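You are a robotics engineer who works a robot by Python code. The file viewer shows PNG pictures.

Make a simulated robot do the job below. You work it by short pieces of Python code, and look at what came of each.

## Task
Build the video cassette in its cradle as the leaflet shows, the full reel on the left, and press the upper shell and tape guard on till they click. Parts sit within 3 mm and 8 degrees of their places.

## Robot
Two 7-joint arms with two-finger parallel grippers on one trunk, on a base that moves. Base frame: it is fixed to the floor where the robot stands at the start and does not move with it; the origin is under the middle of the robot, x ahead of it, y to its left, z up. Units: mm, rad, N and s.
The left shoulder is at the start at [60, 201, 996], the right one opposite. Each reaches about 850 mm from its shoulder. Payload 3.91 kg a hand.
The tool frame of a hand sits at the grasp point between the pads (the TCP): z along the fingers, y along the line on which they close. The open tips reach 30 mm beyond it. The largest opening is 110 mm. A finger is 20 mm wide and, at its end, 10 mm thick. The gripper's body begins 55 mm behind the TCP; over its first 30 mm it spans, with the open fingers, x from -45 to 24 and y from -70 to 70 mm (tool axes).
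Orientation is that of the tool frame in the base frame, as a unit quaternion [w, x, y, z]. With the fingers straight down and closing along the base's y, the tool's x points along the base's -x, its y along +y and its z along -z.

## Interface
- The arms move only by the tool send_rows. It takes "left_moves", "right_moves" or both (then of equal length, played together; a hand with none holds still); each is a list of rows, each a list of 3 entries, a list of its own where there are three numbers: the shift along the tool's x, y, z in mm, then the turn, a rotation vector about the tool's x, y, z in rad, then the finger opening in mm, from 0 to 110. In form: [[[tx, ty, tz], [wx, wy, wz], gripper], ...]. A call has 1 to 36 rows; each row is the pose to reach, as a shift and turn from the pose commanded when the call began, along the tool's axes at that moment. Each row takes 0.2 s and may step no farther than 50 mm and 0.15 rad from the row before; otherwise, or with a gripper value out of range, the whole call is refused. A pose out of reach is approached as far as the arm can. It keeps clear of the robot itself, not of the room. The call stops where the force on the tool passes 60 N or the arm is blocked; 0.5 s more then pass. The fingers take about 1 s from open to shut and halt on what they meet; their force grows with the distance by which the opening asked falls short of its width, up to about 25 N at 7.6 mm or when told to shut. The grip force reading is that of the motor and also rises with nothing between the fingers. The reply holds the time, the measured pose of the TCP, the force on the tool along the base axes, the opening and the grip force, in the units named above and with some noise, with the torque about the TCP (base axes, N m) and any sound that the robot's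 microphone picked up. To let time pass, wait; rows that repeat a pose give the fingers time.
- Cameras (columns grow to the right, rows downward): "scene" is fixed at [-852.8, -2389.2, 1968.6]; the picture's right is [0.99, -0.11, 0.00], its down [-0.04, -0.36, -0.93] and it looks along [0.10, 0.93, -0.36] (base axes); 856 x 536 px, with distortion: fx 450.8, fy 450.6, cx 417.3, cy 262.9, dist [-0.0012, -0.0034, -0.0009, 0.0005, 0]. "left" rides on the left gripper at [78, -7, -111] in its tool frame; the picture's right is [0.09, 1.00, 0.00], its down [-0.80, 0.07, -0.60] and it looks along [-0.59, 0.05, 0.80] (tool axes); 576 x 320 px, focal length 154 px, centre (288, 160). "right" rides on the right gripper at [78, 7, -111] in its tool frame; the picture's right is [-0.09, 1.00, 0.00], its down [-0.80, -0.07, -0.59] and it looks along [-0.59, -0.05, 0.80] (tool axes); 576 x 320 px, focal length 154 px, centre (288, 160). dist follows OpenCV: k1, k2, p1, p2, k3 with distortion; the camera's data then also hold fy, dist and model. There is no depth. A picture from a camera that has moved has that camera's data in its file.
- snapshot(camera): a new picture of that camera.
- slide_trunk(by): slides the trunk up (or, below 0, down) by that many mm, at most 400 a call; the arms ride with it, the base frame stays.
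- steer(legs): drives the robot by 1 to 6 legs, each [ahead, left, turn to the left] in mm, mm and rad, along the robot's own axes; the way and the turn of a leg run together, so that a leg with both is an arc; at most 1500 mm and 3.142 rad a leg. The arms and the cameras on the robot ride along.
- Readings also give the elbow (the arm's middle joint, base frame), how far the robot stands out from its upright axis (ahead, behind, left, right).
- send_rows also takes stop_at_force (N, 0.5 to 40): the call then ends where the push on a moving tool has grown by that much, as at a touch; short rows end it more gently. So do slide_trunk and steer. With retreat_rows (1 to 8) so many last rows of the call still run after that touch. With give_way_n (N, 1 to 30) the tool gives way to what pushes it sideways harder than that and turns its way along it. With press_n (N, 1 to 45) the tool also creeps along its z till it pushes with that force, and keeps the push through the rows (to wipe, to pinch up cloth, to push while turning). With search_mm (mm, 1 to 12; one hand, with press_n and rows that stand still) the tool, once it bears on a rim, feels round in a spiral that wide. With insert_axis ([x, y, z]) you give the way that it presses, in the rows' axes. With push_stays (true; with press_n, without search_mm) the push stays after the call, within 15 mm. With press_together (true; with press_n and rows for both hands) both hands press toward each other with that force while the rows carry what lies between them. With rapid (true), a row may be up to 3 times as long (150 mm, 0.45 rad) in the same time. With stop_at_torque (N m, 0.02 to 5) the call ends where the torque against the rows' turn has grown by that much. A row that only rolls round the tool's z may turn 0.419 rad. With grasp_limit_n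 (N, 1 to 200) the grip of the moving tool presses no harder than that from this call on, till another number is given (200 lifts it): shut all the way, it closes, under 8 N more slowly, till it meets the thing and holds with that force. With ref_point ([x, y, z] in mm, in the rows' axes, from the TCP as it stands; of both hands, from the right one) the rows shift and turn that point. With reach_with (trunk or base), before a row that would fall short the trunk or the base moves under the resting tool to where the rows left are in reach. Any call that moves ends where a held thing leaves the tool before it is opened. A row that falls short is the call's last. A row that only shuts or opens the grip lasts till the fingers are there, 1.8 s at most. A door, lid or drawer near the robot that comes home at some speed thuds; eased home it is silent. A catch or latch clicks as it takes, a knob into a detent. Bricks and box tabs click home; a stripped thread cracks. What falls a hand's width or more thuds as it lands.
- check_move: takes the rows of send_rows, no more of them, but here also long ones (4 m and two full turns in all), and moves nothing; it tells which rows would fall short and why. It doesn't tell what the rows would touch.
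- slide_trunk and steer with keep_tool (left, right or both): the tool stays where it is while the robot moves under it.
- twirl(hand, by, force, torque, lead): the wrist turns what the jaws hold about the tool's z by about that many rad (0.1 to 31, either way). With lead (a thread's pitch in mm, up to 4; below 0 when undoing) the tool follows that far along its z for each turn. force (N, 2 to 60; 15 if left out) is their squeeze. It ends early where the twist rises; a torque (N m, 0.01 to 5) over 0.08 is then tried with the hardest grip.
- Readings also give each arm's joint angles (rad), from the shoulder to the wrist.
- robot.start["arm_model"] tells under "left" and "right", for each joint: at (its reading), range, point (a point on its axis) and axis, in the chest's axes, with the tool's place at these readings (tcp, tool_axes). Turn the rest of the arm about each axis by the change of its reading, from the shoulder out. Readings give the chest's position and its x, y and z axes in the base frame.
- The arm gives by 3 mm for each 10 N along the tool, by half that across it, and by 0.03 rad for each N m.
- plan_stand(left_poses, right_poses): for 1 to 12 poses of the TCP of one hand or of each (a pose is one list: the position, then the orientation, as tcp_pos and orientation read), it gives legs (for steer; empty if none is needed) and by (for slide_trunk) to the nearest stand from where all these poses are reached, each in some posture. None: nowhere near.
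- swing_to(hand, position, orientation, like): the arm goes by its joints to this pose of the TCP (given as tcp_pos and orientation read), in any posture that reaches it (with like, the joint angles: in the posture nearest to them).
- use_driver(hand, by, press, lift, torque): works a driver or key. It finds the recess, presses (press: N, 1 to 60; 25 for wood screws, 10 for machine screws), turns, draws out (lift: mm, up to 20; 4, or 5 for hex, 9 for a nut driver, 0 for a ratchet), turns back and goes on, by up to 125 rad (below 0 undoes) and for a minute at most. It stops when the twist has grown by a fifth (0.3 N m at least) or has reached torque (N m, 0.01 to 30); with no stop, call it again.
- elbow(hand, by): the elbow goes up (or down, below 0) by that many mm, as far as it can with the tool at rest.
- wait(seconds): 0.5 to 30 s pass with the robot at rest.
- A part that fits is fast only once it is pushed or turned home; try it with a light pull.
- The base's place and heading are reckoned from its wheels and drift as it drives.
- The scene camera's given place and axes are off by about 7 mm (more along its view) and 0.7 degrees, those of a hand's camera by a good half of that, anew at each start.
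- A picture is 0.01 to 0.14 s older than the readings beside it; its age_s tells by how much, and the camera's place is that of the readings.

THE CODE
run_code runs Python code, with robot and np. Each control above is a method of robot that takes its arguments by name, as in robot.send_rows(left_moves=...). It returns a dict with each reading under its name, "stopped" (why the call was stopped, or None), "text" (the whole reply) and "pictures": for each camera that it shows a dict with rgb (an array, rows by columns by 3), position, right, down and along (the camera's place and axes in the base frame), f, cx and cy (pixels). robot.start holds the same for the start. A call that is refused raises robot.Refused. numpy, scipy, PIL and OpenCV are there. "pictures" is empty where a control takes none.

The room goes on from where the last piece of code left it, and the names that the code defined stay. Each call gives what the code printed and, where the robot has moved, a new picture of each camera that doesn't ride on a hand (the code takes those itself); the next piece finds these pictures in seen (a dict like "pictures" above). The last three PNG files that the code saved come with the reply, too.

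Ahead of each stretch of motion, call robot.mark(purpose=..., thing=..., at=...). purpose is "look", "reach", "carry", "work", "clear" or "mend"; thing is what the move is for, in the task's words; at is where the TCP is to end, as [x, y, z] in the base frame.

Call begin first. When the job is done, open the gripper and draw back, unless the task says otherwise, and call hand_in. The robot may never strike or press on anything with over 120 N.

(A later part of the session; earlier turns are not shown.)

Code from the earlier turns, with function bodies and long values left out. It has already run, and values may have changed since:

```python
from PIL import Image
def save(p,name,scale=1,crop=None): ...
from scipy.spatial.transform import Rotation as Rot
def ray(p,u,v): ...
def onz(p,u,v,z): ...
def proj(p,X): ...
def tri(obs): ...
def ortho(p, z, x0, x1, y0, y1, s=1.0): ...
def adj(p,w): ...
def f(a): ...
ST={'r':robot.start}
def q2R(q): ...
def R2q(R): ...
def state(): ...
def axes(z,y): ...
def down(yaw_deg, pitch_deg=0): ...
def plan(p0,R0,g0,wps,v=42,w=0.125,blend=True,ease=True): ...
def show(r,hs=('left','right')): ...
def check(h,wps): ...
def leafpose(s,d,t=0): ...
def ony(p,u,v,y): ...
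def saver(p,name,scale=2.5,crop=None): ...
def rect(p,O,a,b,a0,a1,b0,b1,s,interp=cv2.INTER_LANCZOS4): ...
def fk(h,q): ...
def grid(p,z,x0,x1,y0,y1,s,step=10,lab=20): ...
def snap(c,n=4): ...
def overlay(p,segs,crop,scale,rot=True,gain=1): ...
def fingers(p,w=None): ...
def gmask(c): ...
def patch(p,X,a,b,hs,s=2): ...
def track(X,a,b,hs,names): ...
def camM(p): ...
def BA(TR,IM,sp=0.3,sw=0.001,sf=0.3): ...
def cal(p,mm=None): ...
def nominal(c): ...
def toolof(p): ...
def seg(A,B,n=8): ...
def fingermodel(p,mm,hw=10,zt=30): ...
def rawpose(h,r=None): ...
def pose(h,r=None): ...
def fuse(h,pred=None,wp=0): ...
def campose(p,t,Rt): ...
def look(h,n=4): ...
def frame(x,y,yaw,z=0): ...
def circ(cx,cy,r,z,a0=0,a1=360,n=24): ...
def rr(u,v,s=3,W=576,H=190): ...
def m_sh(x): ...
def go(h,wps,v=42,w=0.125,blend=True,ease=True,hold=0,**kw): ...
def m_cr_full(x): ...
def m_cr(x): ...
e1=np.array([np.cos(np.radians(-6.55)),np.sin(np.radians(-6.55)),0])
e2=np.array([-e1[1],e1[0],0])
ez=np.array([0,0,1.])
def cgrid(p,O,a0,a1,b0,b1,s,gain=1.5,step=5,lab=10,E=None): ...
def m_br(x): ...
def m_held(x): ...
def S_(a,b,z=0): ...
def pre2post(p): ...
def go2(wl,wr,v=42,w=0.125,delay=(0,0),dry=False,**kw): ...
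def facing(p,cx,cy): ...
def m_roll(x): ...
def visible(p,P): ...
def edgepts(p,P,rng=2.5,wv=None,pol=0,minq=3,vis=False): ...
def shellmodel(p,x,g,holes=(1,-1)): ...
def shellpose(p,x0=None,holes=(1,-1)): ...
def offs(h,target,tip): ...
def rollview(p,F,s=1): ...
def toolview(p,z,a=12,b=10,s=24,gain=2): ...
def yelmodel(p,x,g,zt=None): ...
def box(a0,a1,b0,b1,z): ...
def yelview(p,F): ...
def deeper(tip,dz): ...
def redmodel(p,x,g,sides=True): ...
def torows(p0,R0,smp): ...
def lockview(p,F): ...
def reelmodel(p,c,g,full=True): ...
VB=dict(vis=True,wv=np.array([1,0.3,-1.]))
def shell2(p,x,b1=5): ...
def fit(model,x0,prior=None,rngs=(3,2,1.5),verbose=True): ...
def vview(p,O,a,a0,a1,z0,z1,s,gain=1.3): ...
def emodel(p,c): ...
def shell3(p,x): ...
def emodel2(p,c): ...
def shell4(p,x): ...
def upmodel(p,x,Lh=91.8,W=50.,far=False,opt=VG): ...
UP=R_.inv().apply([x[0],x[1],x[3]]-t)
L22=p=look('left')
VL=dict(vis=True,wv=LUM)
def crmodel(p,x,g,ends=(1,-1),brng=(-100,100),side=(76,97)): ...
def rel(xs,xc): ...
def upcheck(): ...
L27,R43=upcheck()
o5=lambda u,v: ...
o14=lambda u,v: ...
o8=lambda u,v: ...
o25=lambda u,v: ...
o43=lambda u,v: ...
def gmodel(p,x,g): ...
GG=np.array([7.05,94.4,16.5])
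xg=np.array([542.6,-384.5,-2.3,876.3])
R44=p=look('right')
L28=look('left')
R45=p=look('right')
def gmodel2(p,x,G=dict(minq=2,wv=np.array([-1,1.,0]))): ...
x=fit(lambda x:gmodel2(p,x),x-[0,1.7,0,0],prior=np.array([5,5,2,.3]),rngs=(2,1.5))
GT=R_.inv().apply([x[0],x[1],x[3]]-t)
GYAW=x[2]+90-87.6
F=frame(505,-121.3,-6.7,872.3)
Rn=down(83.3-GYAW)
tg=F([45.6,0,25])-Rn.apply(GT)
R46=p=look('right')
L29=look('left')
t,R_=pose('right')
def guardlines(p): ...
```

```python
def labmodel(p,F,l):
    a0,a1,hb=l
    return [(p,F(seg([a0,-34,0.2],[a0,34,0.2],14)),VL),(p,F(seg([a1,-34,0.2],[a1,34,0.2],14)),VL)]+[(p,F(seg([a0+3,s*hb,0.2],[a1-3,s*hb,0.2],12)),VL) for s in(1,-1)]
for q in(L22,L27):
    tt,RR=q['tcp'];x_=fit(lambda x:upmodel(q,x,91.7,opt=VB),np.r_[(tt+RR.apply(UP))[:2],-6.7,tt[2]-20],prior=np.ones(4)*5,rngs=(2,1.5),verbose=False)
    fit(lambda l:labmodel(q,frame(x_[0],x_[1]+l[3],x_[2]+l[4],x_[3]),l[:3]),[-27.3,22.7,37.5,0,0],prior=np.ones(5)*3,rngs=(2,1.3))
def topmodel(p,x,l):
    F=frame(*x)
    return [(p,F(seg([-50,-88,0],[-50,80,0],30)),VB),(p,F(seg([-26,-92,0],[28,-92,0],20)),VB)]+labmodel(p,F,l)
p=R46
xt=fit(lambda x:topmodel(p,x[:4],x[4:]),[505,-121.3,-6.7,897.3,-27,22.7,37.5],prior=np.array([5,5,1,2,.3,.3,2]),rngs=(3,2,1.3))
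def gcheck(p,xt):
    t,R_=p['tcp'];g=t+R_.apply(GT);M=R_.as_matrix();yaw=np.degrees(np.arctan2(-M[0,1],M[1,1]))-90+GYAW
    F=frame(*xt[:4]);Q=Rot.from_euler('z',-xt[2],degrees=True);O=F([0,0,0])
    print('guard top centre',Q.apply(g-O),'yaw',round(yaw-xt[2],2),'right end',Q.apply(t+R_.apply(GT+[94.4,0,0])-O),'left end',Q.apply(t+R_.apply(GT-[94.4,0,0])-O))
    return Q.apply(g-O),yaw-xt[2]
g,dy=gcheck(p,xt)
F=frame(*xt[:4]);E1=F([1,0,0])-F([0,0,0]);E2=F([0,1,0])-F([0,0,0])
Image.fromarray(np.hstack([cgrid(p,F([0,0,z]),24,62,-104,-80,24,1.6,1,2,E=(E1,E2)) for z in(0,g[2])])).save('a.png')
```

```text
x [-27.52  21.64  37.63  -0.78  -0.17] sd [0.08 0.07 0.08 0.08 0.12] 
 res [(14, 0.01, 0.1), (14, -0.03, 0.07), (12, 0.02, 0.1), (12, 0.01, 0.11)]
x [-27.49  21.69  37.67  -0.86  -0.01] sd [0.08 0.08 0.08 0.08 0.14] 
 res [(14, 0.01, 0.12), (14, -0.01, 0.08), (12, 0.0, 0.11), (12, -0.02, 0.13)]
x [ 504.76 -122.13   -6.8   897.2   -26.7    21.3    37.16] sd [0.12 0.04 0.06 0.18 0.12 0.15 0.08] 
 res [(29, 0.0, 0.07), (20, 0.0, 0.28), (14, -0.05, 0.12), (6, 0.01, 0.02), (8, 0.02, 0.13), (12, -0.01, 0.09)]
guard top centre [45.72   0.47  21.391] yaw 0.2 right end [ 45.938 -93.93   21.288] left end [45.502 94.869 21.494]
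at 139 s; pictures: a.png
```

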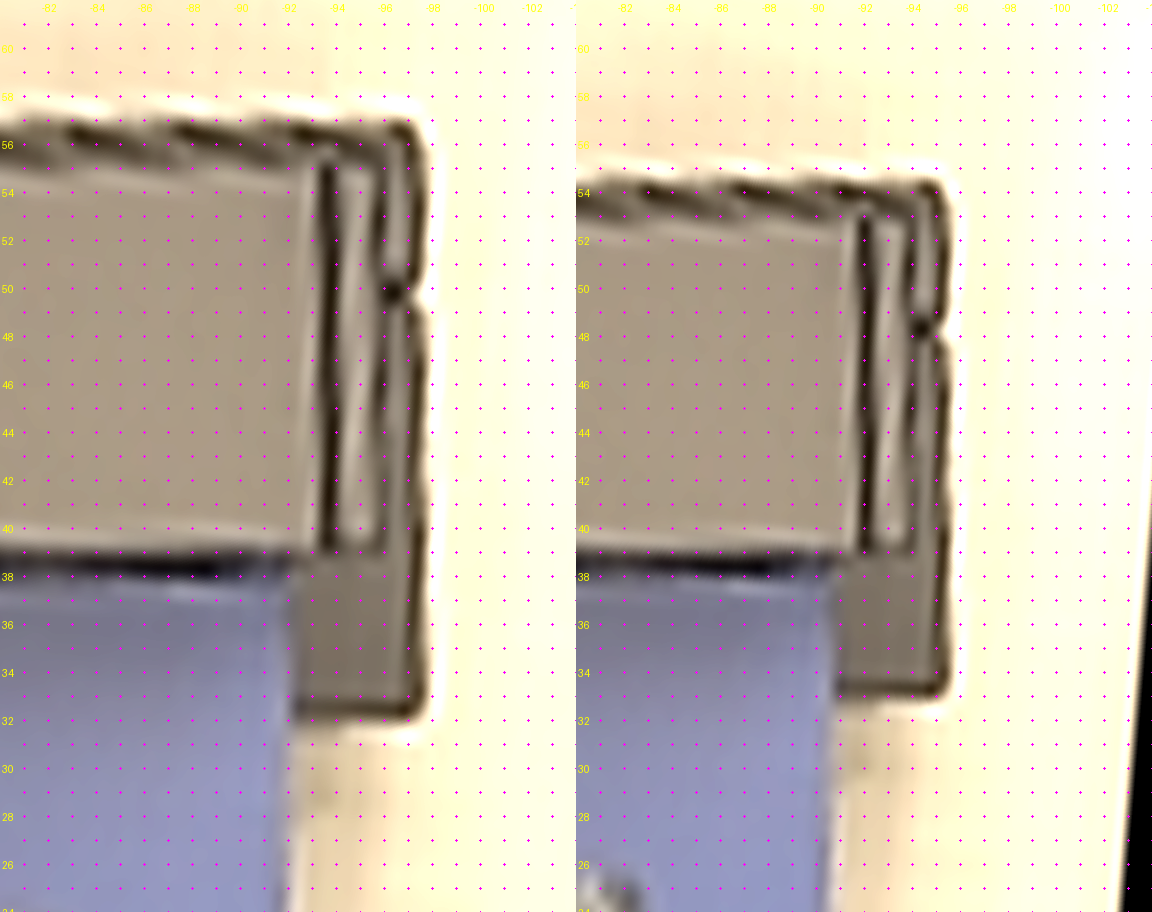

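```python
LAB=xt[4:].copy()
def gl():
    global xt
    p=look('right');xt=fit(lambda x:topmodel(p,x,LAB),xt[:4],prior=np.array([5,5,1,3]),rngs=(3,2,1.3),verbose=False);g,dy=gcheck(p,xt);return p,g,dy
t,R_=pose('right');c=-0.45*e2-0.1*e1
r=go('right',[(t+c+[0,0,-5.8],Rot.from_euler('z',-.2,degrees=True)*R_,None)],v=4,stop_at_force=2)
p,g,dy=gl()
if not r['stopped']:
    t,R_=pose('right');c=(45.6-g[0])*e1-g[1]*e2
    r=go('right',[(t+c+[0,0,-.3],Rot.from_euler('z',-dy,degrees=True)*R_,None),(t+c+[0,0,3.5-g[2]],None,None)],v=2,stop_at_force=2)
    p,g,dy=gl()
R47=p;L30=look('left')
overlay(p,guardlines(p),(220,0,400,195),6,gain=1.3).save('a.png')
saver(L30,'l.png',12,(240,140,330,195))
```

```text
dev tcp [-0.1 -0.5  0.1] cam [-0.5 -0.1  1.5] rot mrad [0.3 0.6 3.8] [2.  0.9 4.4]
right [ 550.036 -128.56   938.719] z [-0.001  0.001 -1.   ] yaw 83.19 F [0.3, -0.1, 0.6] T [0.08, -0.02, -0.06] w 13.6 gf 24.5
t 140.3 stopped None ["right joints allow a turn about the tool's z of: [4.887, -2.967]"]
guard top centre [46.153 -1.558 15.982] yaw 0.16 right end [ 46.304 -95.958  15.854] left end [46.002 92.841 16.11 ]
  dev tcp [ 0.4 -1.5 13.1] cam [-0.6 -1.  12.9] rot mrad [ 1.3 -1.1 -0. ] [ 3.2  0.2 -1.6]
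right [ 549.59  -128.158  939.22 ] z [-0.     0.004 -1.   ] yaw 82.98 F [0.9, 0.0, -0.3] T [0.04, -0.02, 0.02] w 13.6 gf 25.1
t 141.5 stopped stopped in row 4 (right hand): the force on the tool changed by as much as was asked; the commanded pose now lies on the row's line, as far along as the tool got ["right joints allow a turn about the tool's z of: [4.887, -2.967]", "stopped in row 4 (right hand): the force on the tool changed by as much as was asked; the commanded pose now lies on the row's line, as far along as the tool got"]
guard top centre [45.51   0.233 15.315] yaw -0.23 right end [ 45.012 -94.165  14.97 ] left end [46.008 94.631 15.66 ]
at 141 s; pictures: scene, a.png, l.png
```

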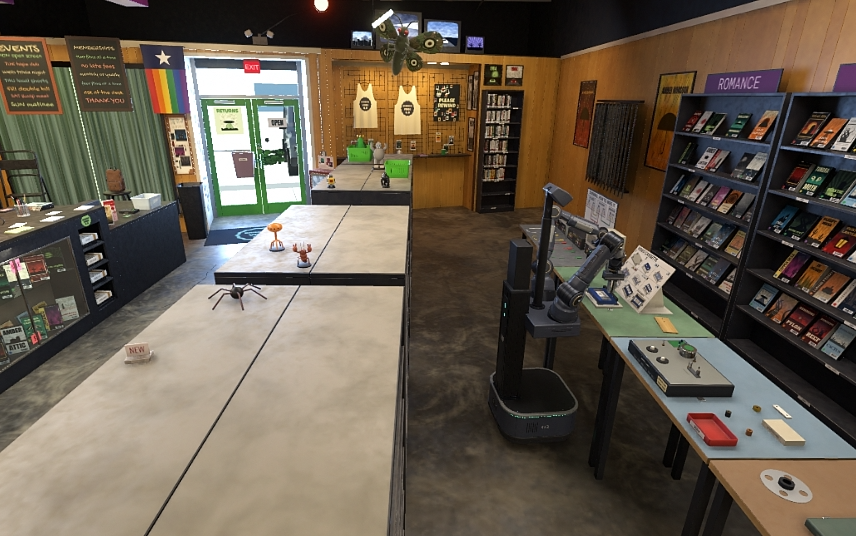

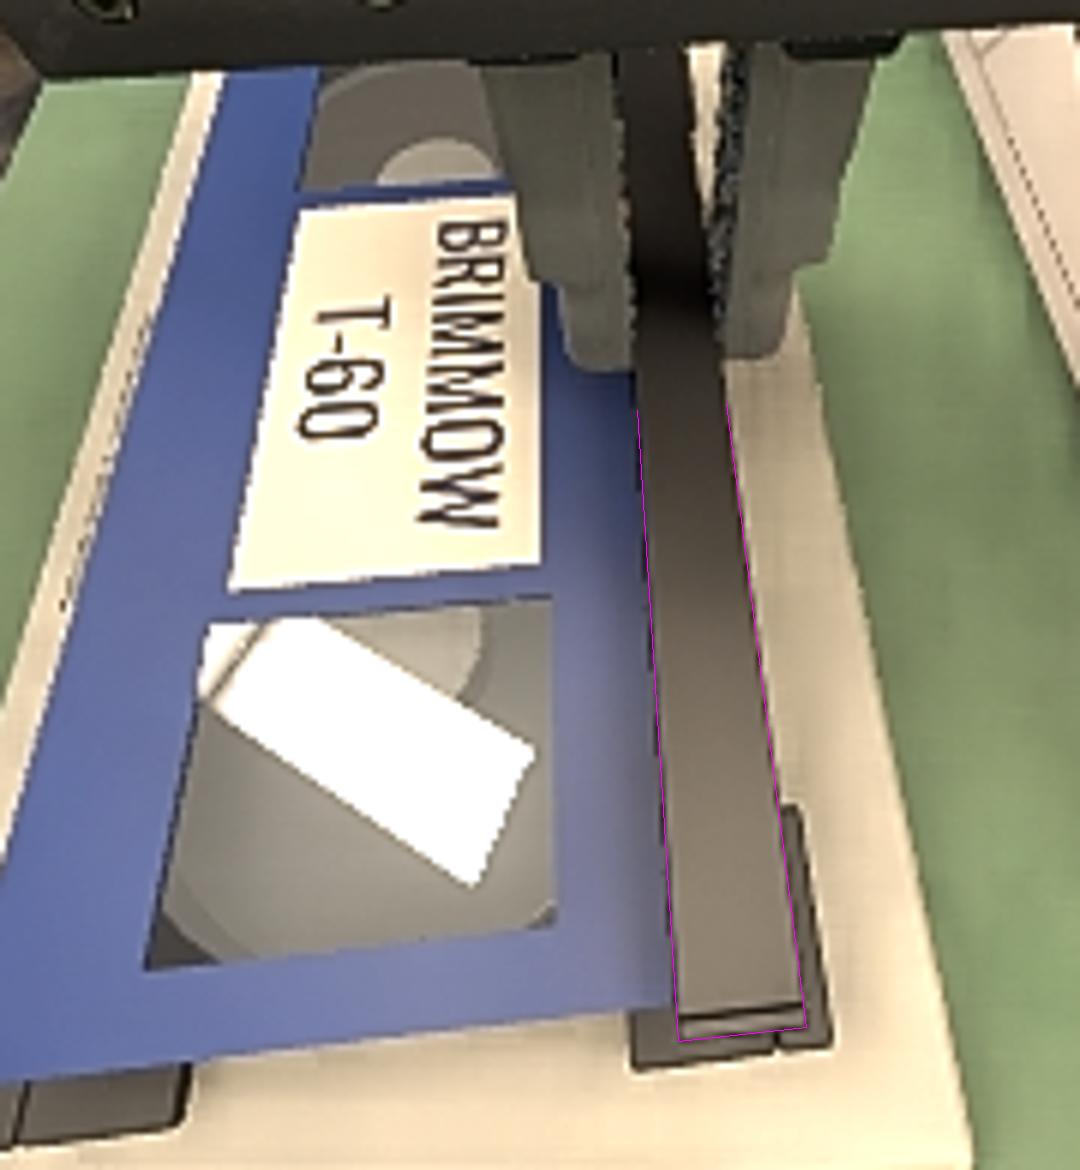

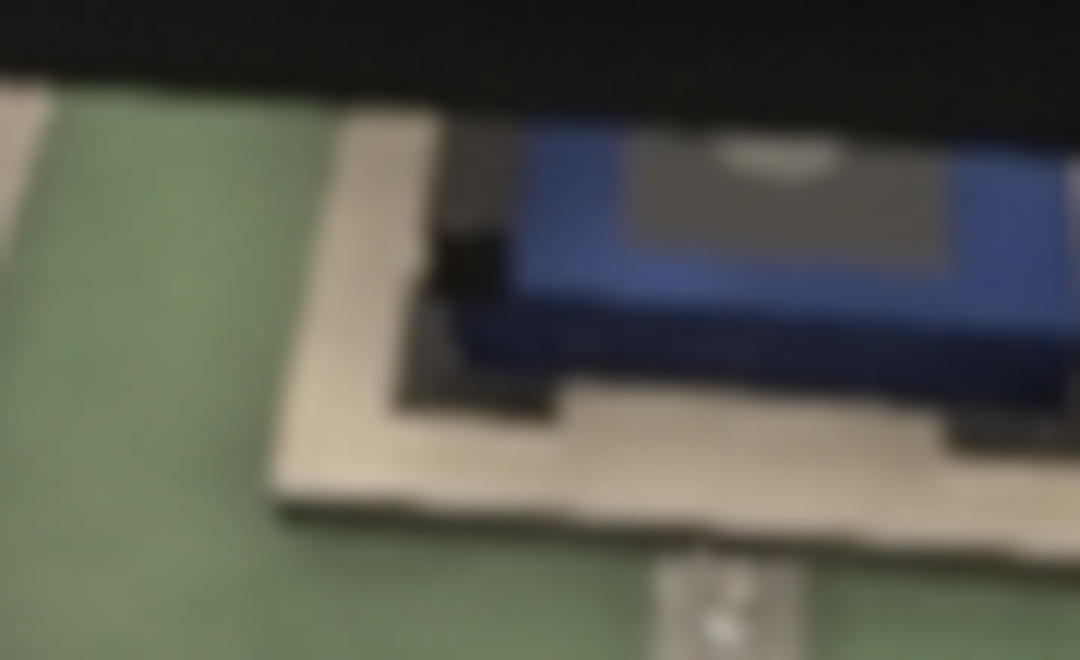

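```python
p,g,ye=gl(); print(g,ye)
t,R=pose('right'); print(t,R.as_matrix().round(3))
saver(p,'r.png',3,None)
saver(look('left'),'l.png',12,(240,140,330,195))
import inspect
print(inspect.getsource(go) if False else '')
print(e1,e2,xt,GT)
```

```text
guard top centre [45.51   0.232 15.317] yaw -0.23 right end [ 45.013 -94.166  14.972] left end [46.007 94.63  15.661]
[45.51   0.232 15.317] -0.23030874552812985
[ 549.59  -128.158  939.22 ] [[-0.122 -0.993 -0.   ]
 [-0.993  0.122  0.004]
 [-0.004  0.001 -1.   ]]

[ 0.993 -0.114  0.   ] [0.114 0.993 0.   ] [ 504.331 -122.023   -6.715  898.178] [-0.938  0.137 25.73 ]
at 141 s; pictures: r.png, l.png
```

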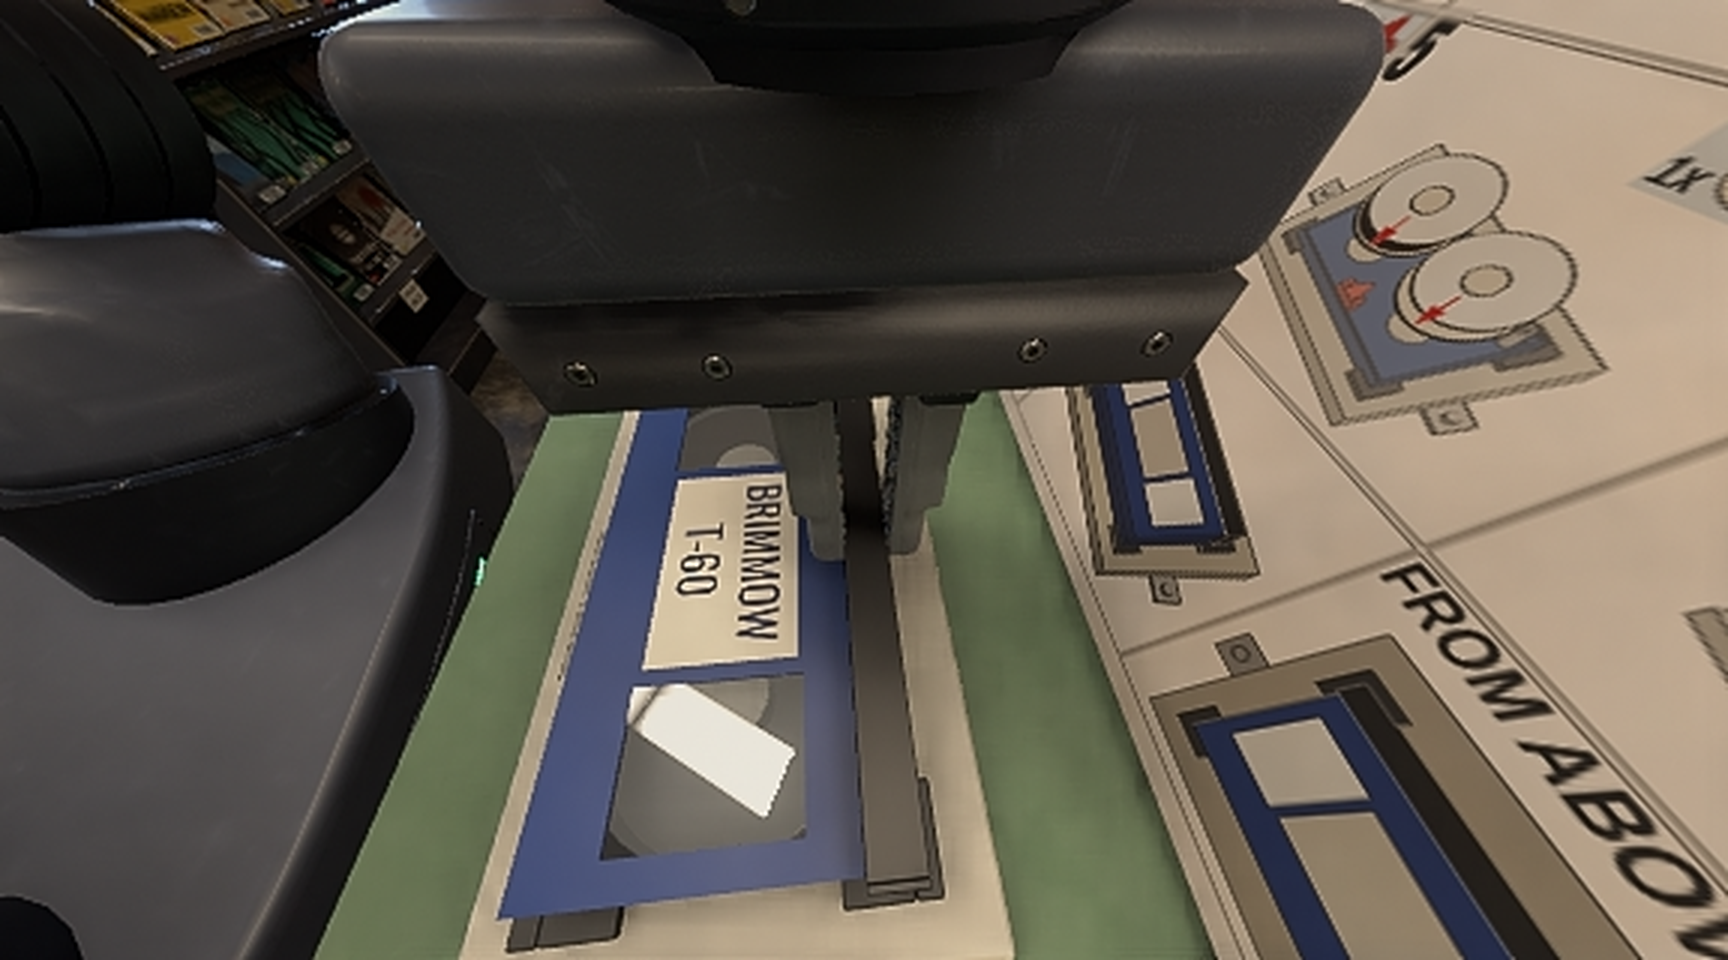

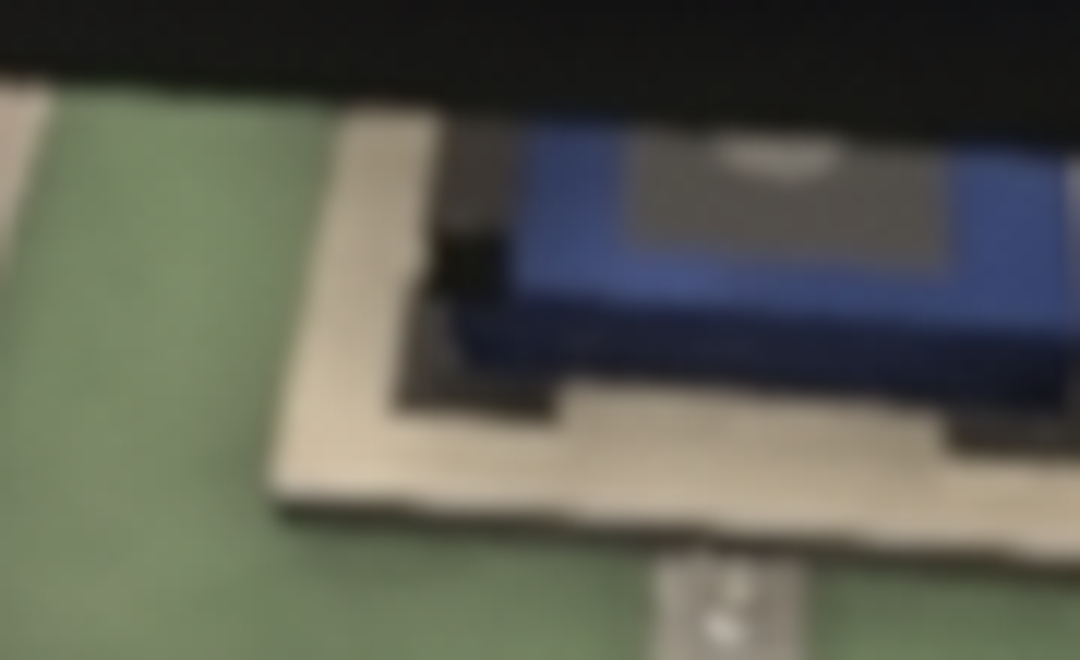

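```python
from PIL import Image
def avgpic(h,n=8):
    ps=[look(h) for _ in range(n)]
    q=dict(ps[0]); q['rgb']=np.mean([x['rgb'].astype(float) for x in ps],0).astype(np.uint8); return q
pr=avgpic('right')
def crop(p,name,box,s,gain=1.0,gamma=1.0):
    a=p['rgb'][box[1]:box[3],box[0]:box[2]].astype(float)/255
    a=np.clip((a*gain)**gamma,0,1)
    Image.fromarray((a*255).astype(np.uint8)).resize(((box[2]-box[0])*s,(box[3]-box[1])*s),Image.BICUBIC).save(name)
crop(pr,'r.png',(260,250,330,315),14,1.3,0.8)
pl=avgpic('left')
crop(pl,'l.png',(250,135,320,190),16,1.3,0.7)
ps=robot.snapshot(camera='scene')
print(ps.keys())
print(ps['text'][:1500])
```

```text
dict_keys(['stopped', 'text', 'taken', 'pictures'])
taken
at 141 s; pictures: r.png, l.png
```

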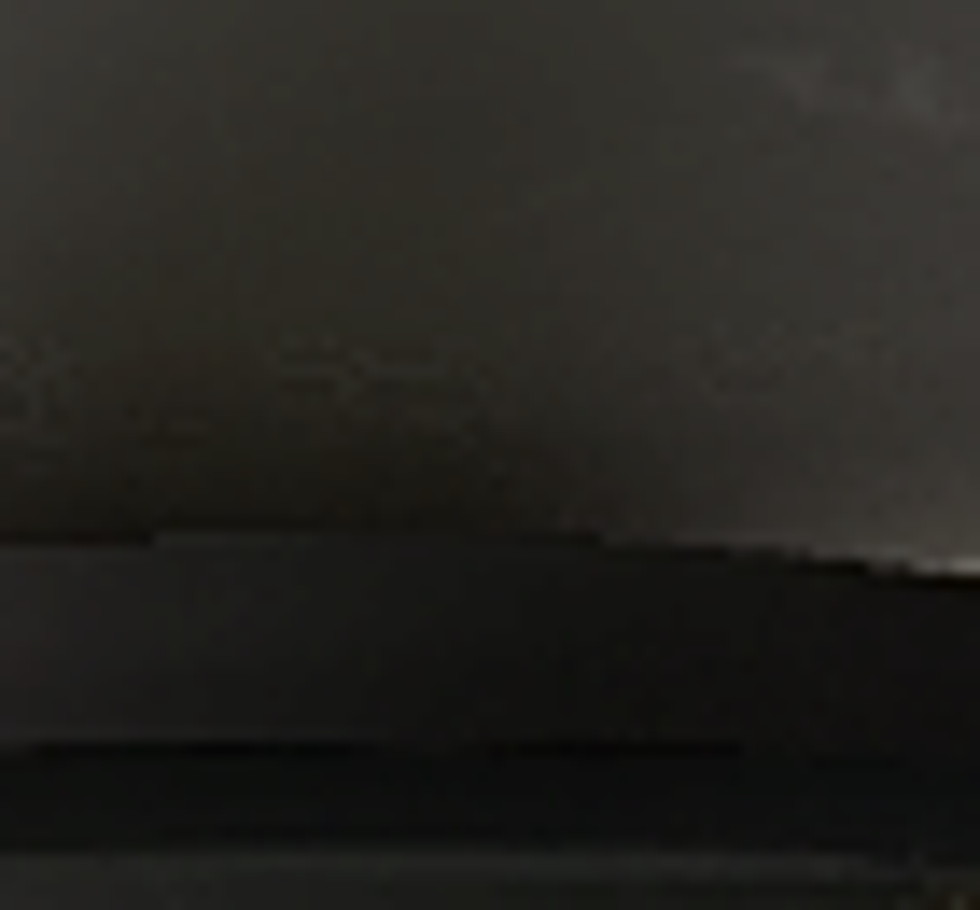

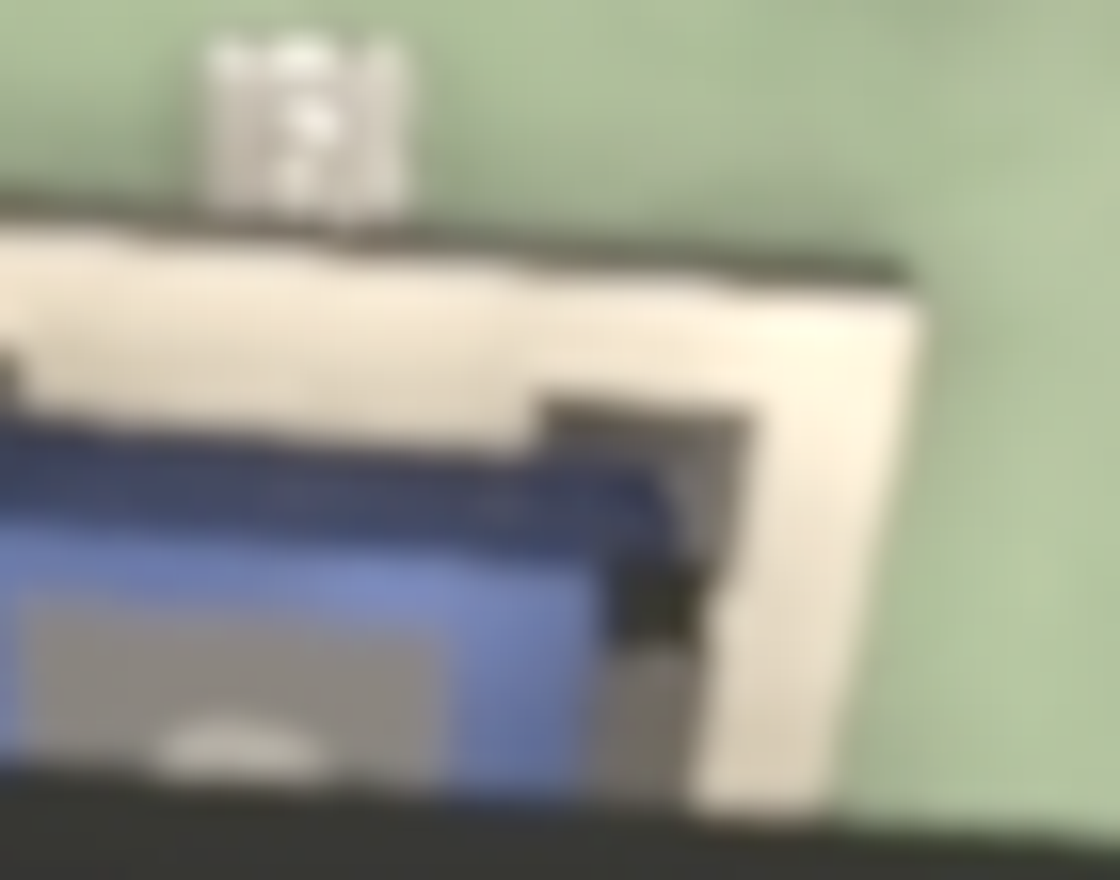

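```python
def crop(p,name,box,s,gain=1.0,gamma=1.0):
    a=p['rgb'][::-1,::-1][box[1]:box[3],box[0]:box[2]].astype(float)/255
    a=np.clip((a*gain)**gamma,0,1)
    Image.fromarray((a*255).astype(np.uint8)).resize(((box[2]-box[0])*s,(box[3]-box[1])*s),Image.BICUBIC).save(name)
crop(pr,'r.png',(260,250,330,315),14,1.3,0.8)
crop(pr,'r2.png',(340,110,450,215),9,1.3,0.8)
crop(pr,'r3.png',(370,200,540,320),7,1.3,0.8)
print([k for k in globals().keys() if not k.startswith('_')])
```

```text
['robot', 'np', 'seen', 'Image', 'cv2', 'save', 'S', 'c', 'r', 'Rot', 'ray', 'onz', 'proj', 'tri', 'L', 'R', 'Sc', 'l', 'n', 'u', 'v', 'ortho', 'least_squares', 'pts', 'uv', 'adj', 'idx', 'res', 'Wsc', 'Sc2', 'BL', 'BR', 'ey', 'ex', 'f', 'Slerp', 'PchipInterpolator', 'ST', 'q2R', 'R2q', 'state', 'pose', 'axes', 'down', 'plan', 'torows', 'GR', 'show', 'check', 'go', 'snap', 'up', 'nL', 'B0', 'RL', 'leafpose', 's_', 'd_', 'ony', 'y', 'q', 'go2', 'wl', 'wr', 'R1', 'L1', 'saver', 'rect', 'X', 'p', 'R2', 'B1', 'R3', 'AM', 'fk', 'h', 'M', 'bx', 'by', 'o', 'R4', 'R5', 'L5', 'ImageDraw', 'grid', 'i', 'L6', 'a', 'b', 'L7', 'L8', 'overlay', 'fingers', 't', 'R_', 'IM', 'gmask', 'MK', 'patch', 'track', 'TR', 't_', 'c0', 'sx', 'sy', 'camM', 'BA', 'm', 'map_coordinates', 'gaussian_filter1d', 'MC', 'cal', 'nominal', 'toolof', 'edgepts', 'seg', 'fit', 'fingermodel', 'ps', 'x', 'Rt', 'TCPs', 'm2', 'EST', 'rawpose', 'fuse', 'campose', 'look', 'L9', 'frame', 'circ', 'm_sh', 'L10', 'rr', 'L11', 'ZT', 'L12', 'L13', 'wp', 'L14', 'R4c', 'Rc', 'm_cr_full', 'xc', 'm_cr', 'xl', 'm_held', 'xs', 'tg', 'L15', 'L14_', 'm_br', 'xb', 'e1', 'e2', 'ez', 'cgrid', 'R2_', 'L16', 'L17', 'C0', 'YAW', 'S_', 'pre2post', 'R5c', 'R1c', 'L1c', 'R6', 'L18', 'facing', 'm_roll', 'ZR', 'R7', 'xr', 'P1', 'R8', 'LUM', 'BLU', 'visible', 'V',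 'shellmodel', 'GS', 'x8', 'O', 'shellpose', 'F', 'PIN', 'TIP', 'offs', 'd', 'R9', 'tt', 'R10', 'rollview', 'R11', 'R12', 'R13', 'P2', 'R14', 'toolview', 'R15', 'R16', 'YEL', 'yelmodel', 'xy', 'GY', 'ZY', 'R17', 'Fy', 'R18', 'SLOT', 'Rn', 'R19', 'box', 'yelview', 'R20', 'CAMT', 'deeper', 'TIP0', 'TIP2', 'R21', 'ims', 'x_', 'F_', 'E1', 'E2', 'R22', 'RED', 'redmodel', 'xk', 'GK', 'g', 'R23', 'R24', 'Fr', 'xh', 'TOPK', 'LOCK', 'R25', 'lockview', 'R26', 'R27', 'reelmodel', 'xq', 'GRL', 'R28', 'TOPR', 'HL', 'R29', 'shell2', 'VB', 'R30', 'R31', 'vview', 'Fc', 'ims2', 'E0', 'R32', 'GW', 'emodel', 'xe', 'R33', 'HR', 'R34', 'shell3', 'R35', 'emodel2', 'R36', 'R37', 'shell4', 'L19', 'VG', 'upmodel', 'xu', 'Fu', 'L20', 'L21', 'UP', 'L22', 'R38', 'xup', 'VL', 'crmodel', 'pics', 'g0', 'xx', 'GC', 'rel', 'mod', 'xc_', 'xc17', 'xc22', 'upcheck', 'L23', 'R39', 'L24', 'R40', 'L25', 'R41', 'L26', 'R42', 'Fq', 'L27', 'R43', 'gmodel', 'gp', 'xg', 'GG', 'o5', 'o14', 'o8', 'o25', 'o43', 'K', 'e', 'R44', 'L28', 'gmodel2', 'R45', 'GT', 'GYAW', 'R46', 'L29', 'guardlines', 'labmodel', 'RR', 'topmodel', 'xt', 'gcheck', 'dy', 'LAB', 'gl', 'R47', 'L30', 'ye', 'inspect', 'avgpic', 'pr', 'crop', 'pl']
at 141 s; pictures: r.png, r2.png, r3.png
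```

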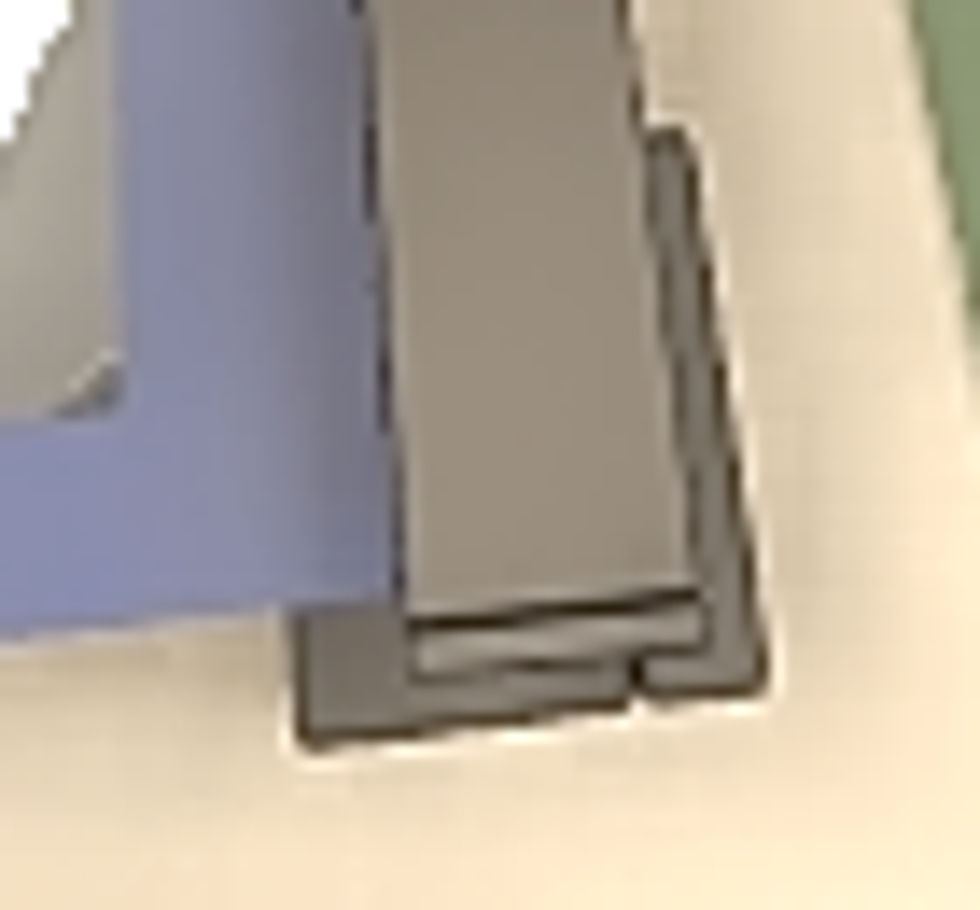

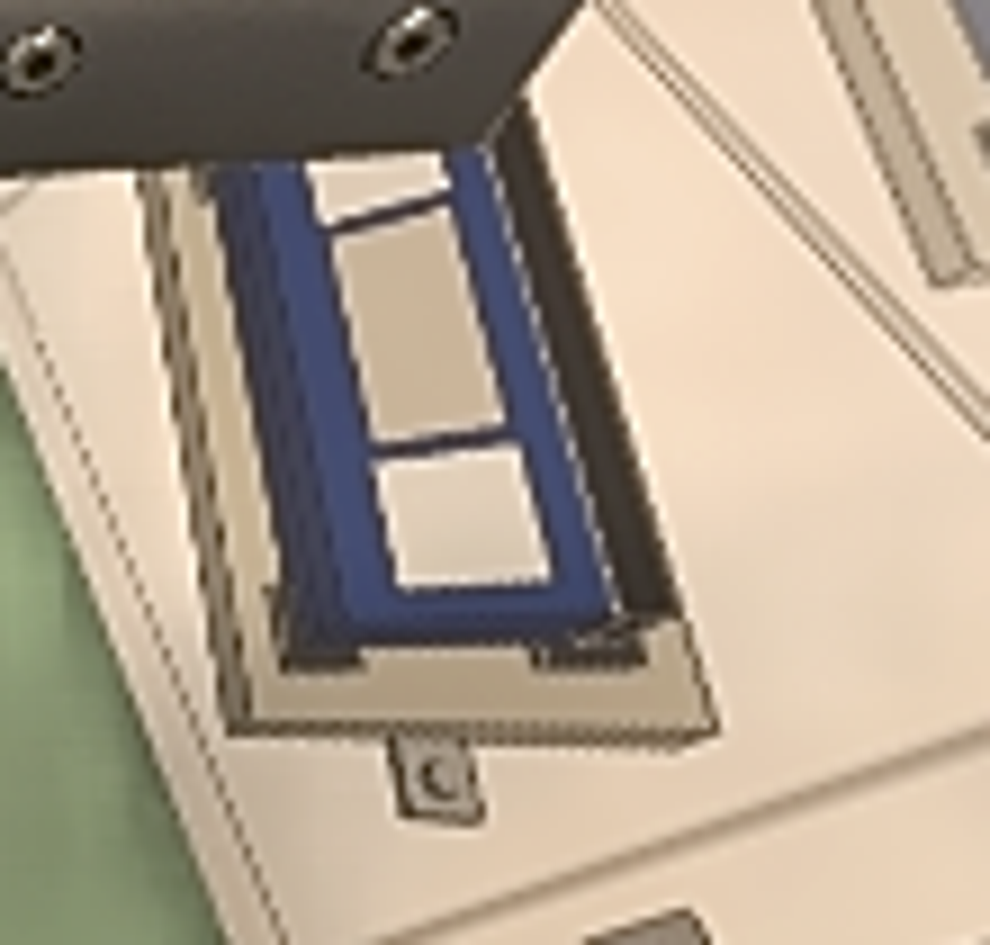

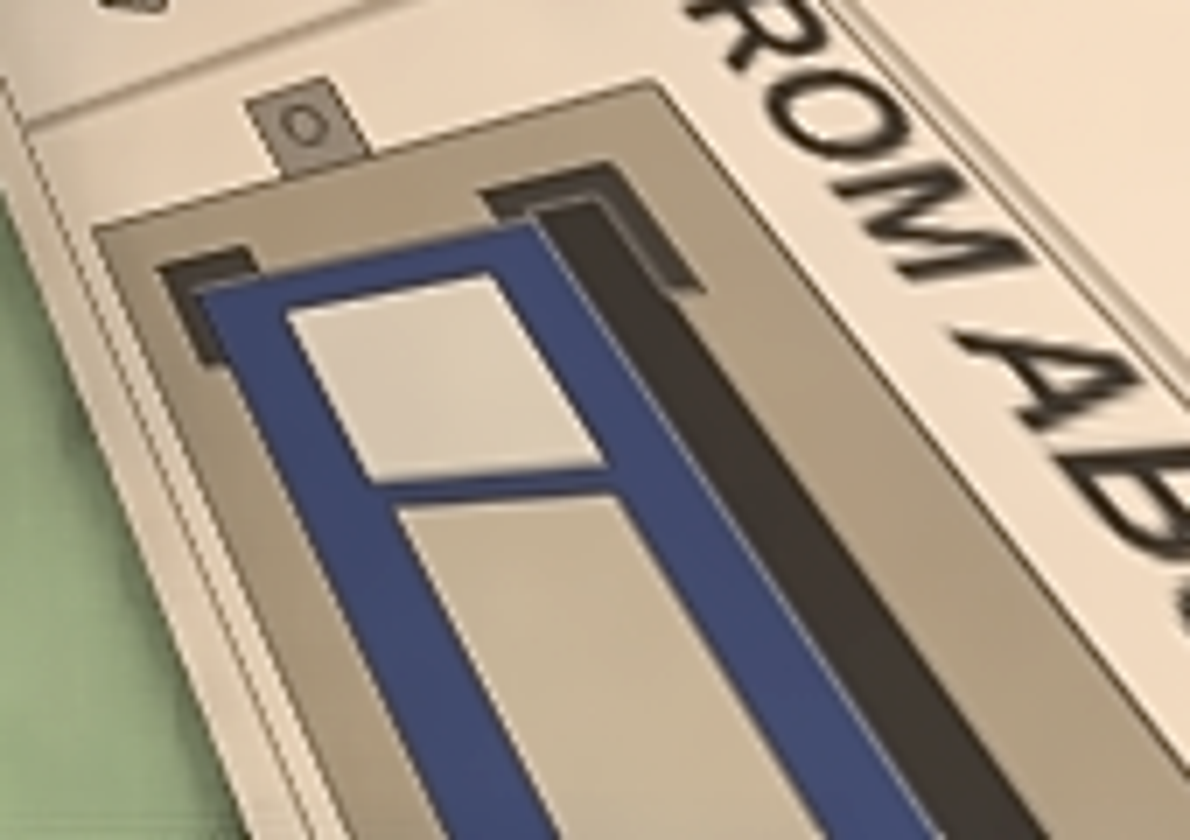

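```python
ims=[]
for q in (R44,R45,R46,R47,pr):
    crop(q,'tmp.png',(270,270,325,315),8,1.3,0.8); ims.append(np.array(Image.open('tmp.png')))
Image.fromarray(np.vstack([np.hstack(ims[:3]),np.hstack(ims[3:]+[ims[0]*0])])).save('c.png')
import os; os.remove('tmp.png')
w=robot.snapshot(camera='right'); print(w['text'])
print(ST.keys() if isinstance(ST,dict) else type(ST))
```

```text
taken
dict_keys(['r'])
at 141 s; pictures: c.png
```

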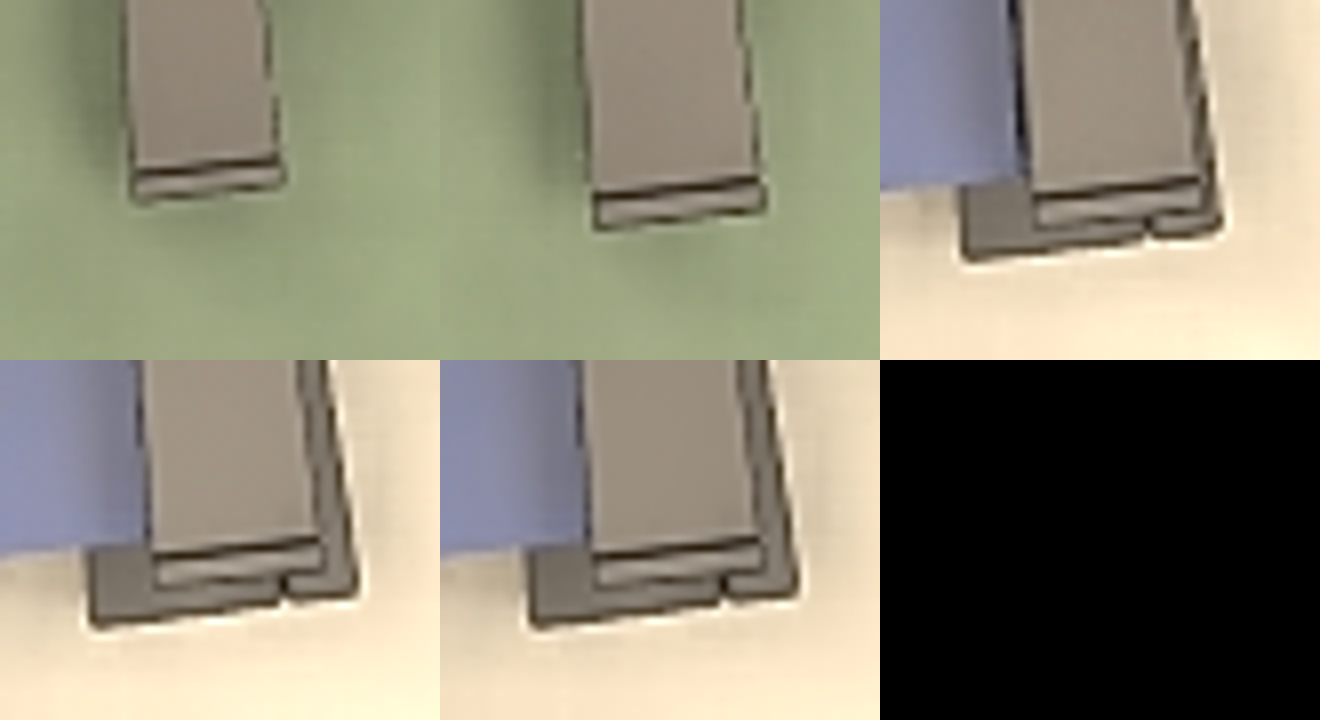

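```python
w=robot.wait(seconds=1.0); print(w['text'])
print(ST['r']['text'] if 'text' in ST['r'] else ST['r'].keys())
```

```text
t: 142.5
left_tcp_pos: [555.8, 69.1, 1004.4]
left_orientation: [-0.002, 0.747, 0.665, 0.0]
left_contact_force: [-0.4, 0.7, 0.4]
left_mean force: [0.07, 0.14, 0.26]
left_wrist_torque: [-0.01, -0.04, 0.0]
left_gripper_width: 110.2
left_gripper_force: 0.1
left_joint angles: [-0.115, 0.232, 0.19, 1.794, -0.4, 1.257, -1.23]
left_elbow: [286.9, 198.9, 1308.3]
right_tcp_pos: [550.1, -128.4, 939.3]
right_orientation: [0.001, -0.663, 0.749, 0.001]
right_contact_force: [-0.6, 0.6, 0.7]
right_mean force: [0.34, 0.17, -0.3]
right_wrist_torque: [0.0, -0.01, 0.03]
right_gripper_width: 13.6
right_gripper_force: 25.1
right_joint angles: [-0.389, 0.555, 0.251, 1.777, -0.471, 1.084, -0.555]
right_elbow: [374.4, -343.1, 1285.1]
trunk travel left (down, up): [-440.0, 150.0]
robot x, y, heading: [153.3, -107.8, -0.006]
stands out: [476.0, 287.0, 377.0, 304.0]
chest position: [152.8, -107.3, 994.4]
chest axes: [[1.0, -0.0015, -0.0017], [0.0015, 1.0, -0.0004], [0.0017, 0.0004, 1.0]]
t: 141.5
left_tcp_pos: [555.8, 69.0, 1004.4]
left_orientation: [-0.002, 0.747, 0.665, 0.0]
left_contact_force: [-0.5, 0.5, -0.1]
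left_wrist_torque: [0.02, -0.03, 0.01]
left_gripper_width: 110.2
left_gripper_force: 0.1
left_joint angles: [-0.115, 0.232, 0.19, 1.794, -0.4, 1.257, -1.23]
left_elbow: [286.9, 198.9, 1308.3]
right_tcp_pos: [550.1, -128.4, 939.3]
right_orientation: [0.001, -0.663, 0.749, 0.001]
right_contact_force: [0.9, 0.0, -0.3]
right_wrist_torque: [0.04, -0.02, 0.02]
right_gripper_width: 13.6
right_gripper_force: 25.1
right_joint angles: [-0.389, 0.555, 0.251, 1.777, -0.471, 1.084, -0.555]
right_elbow: [374.4, -343.1, 1285.1]
right joints allow a turn about the tool's z of: [4.887, -2.967]
trunk travel left (down, up): [-440.0, 150.0]
robot x, y, heading: [153.3, -107.8, -0.006]
stands out: [476.0, 287.0, 377.0, 304.0]
chest position: [152.8, -107.3, 994.4]
chest axes: [[1.0, -0.0015, -0.0017], [0.0015, 1.0, -0.0004], [0.0017, 0.0004, 1.0]]
stopped in row 4 (right hand): the force on the tool changed by as much as was asked; the commanded pose now lies on the row's line, as far along as the tool got
at 142 s; pictures: scene
```

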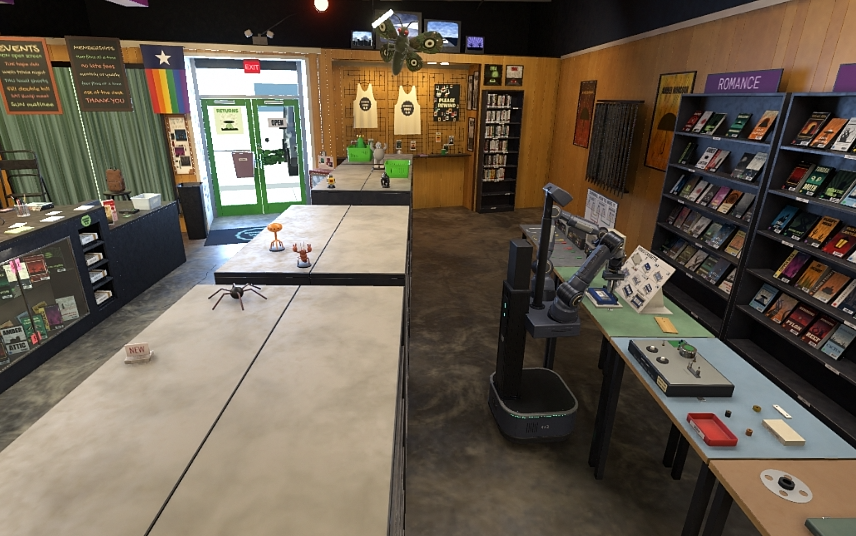

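```python
t,R=pose('right')
Rlevel=down(83.2)
robot.mark(purpose='carry',thing='tape guard',at=[549.6,-128.0,928.0])
Rtilt=Rot.from_rotvec(e1*0.022)*Rlevel
r=go('right',[(t+e1*1.0-e2*0.9+ez*0.2,Rot.from_rotvec(e1*0.006)*Rlevel,None),(t+e1*1.0-e2*1.1-ez*1.8,Rtilt,None)],v=2,stop_at_force=3)
print(ST['r']['text'].split('right_tcp')[1][:260])
p,g,ye=gl()
crop(p,'r.png',(260,250,330,315),12,1.3,0.8)
crop(look('left'),'l.png',(250,135,320,190),12,1.3,0.7)
```

```text
dev tcp [-0.3  0.8 -0.4] cam [-1.9  0.7 -0. ] rot mrad [-2.1  1.3 -0.1] [-0.9 -0.2 -2.3]
right [ 550.186 -129.184  937.362] z [ 0.002  0.021 -1.   ] yaw 83.18 F [-0.6, -0.3, 0.1] T [-0.03, -0.04, -0.03] w 13.6 gf 24.6
t 143.6 stopped None ["right joints allow a turn about the tool's z of: [4.887, -2.967]"]
_pos: [550.2, -128.6, 937.0]
right_orientation: [0.007, -0.664, 0.748, 0.007]
right_contact_force: [-0.6, -0.3, 0.1]
right_wrist_torque: [-0.03, -0.04, -0.03]
right_gripper_width: 13.6
right_gripper_force: 24.6
right_joint angles: [-0.375, 0.546, 0.255, 1.792,
guard top centre [45.227 -0.408 13.335] yaw -0.11 right end [ 44.928 -94.785  11.295] left end [45.526 93.97  15.374]
at 144 s; pictures: scene, r.png, l.png
```

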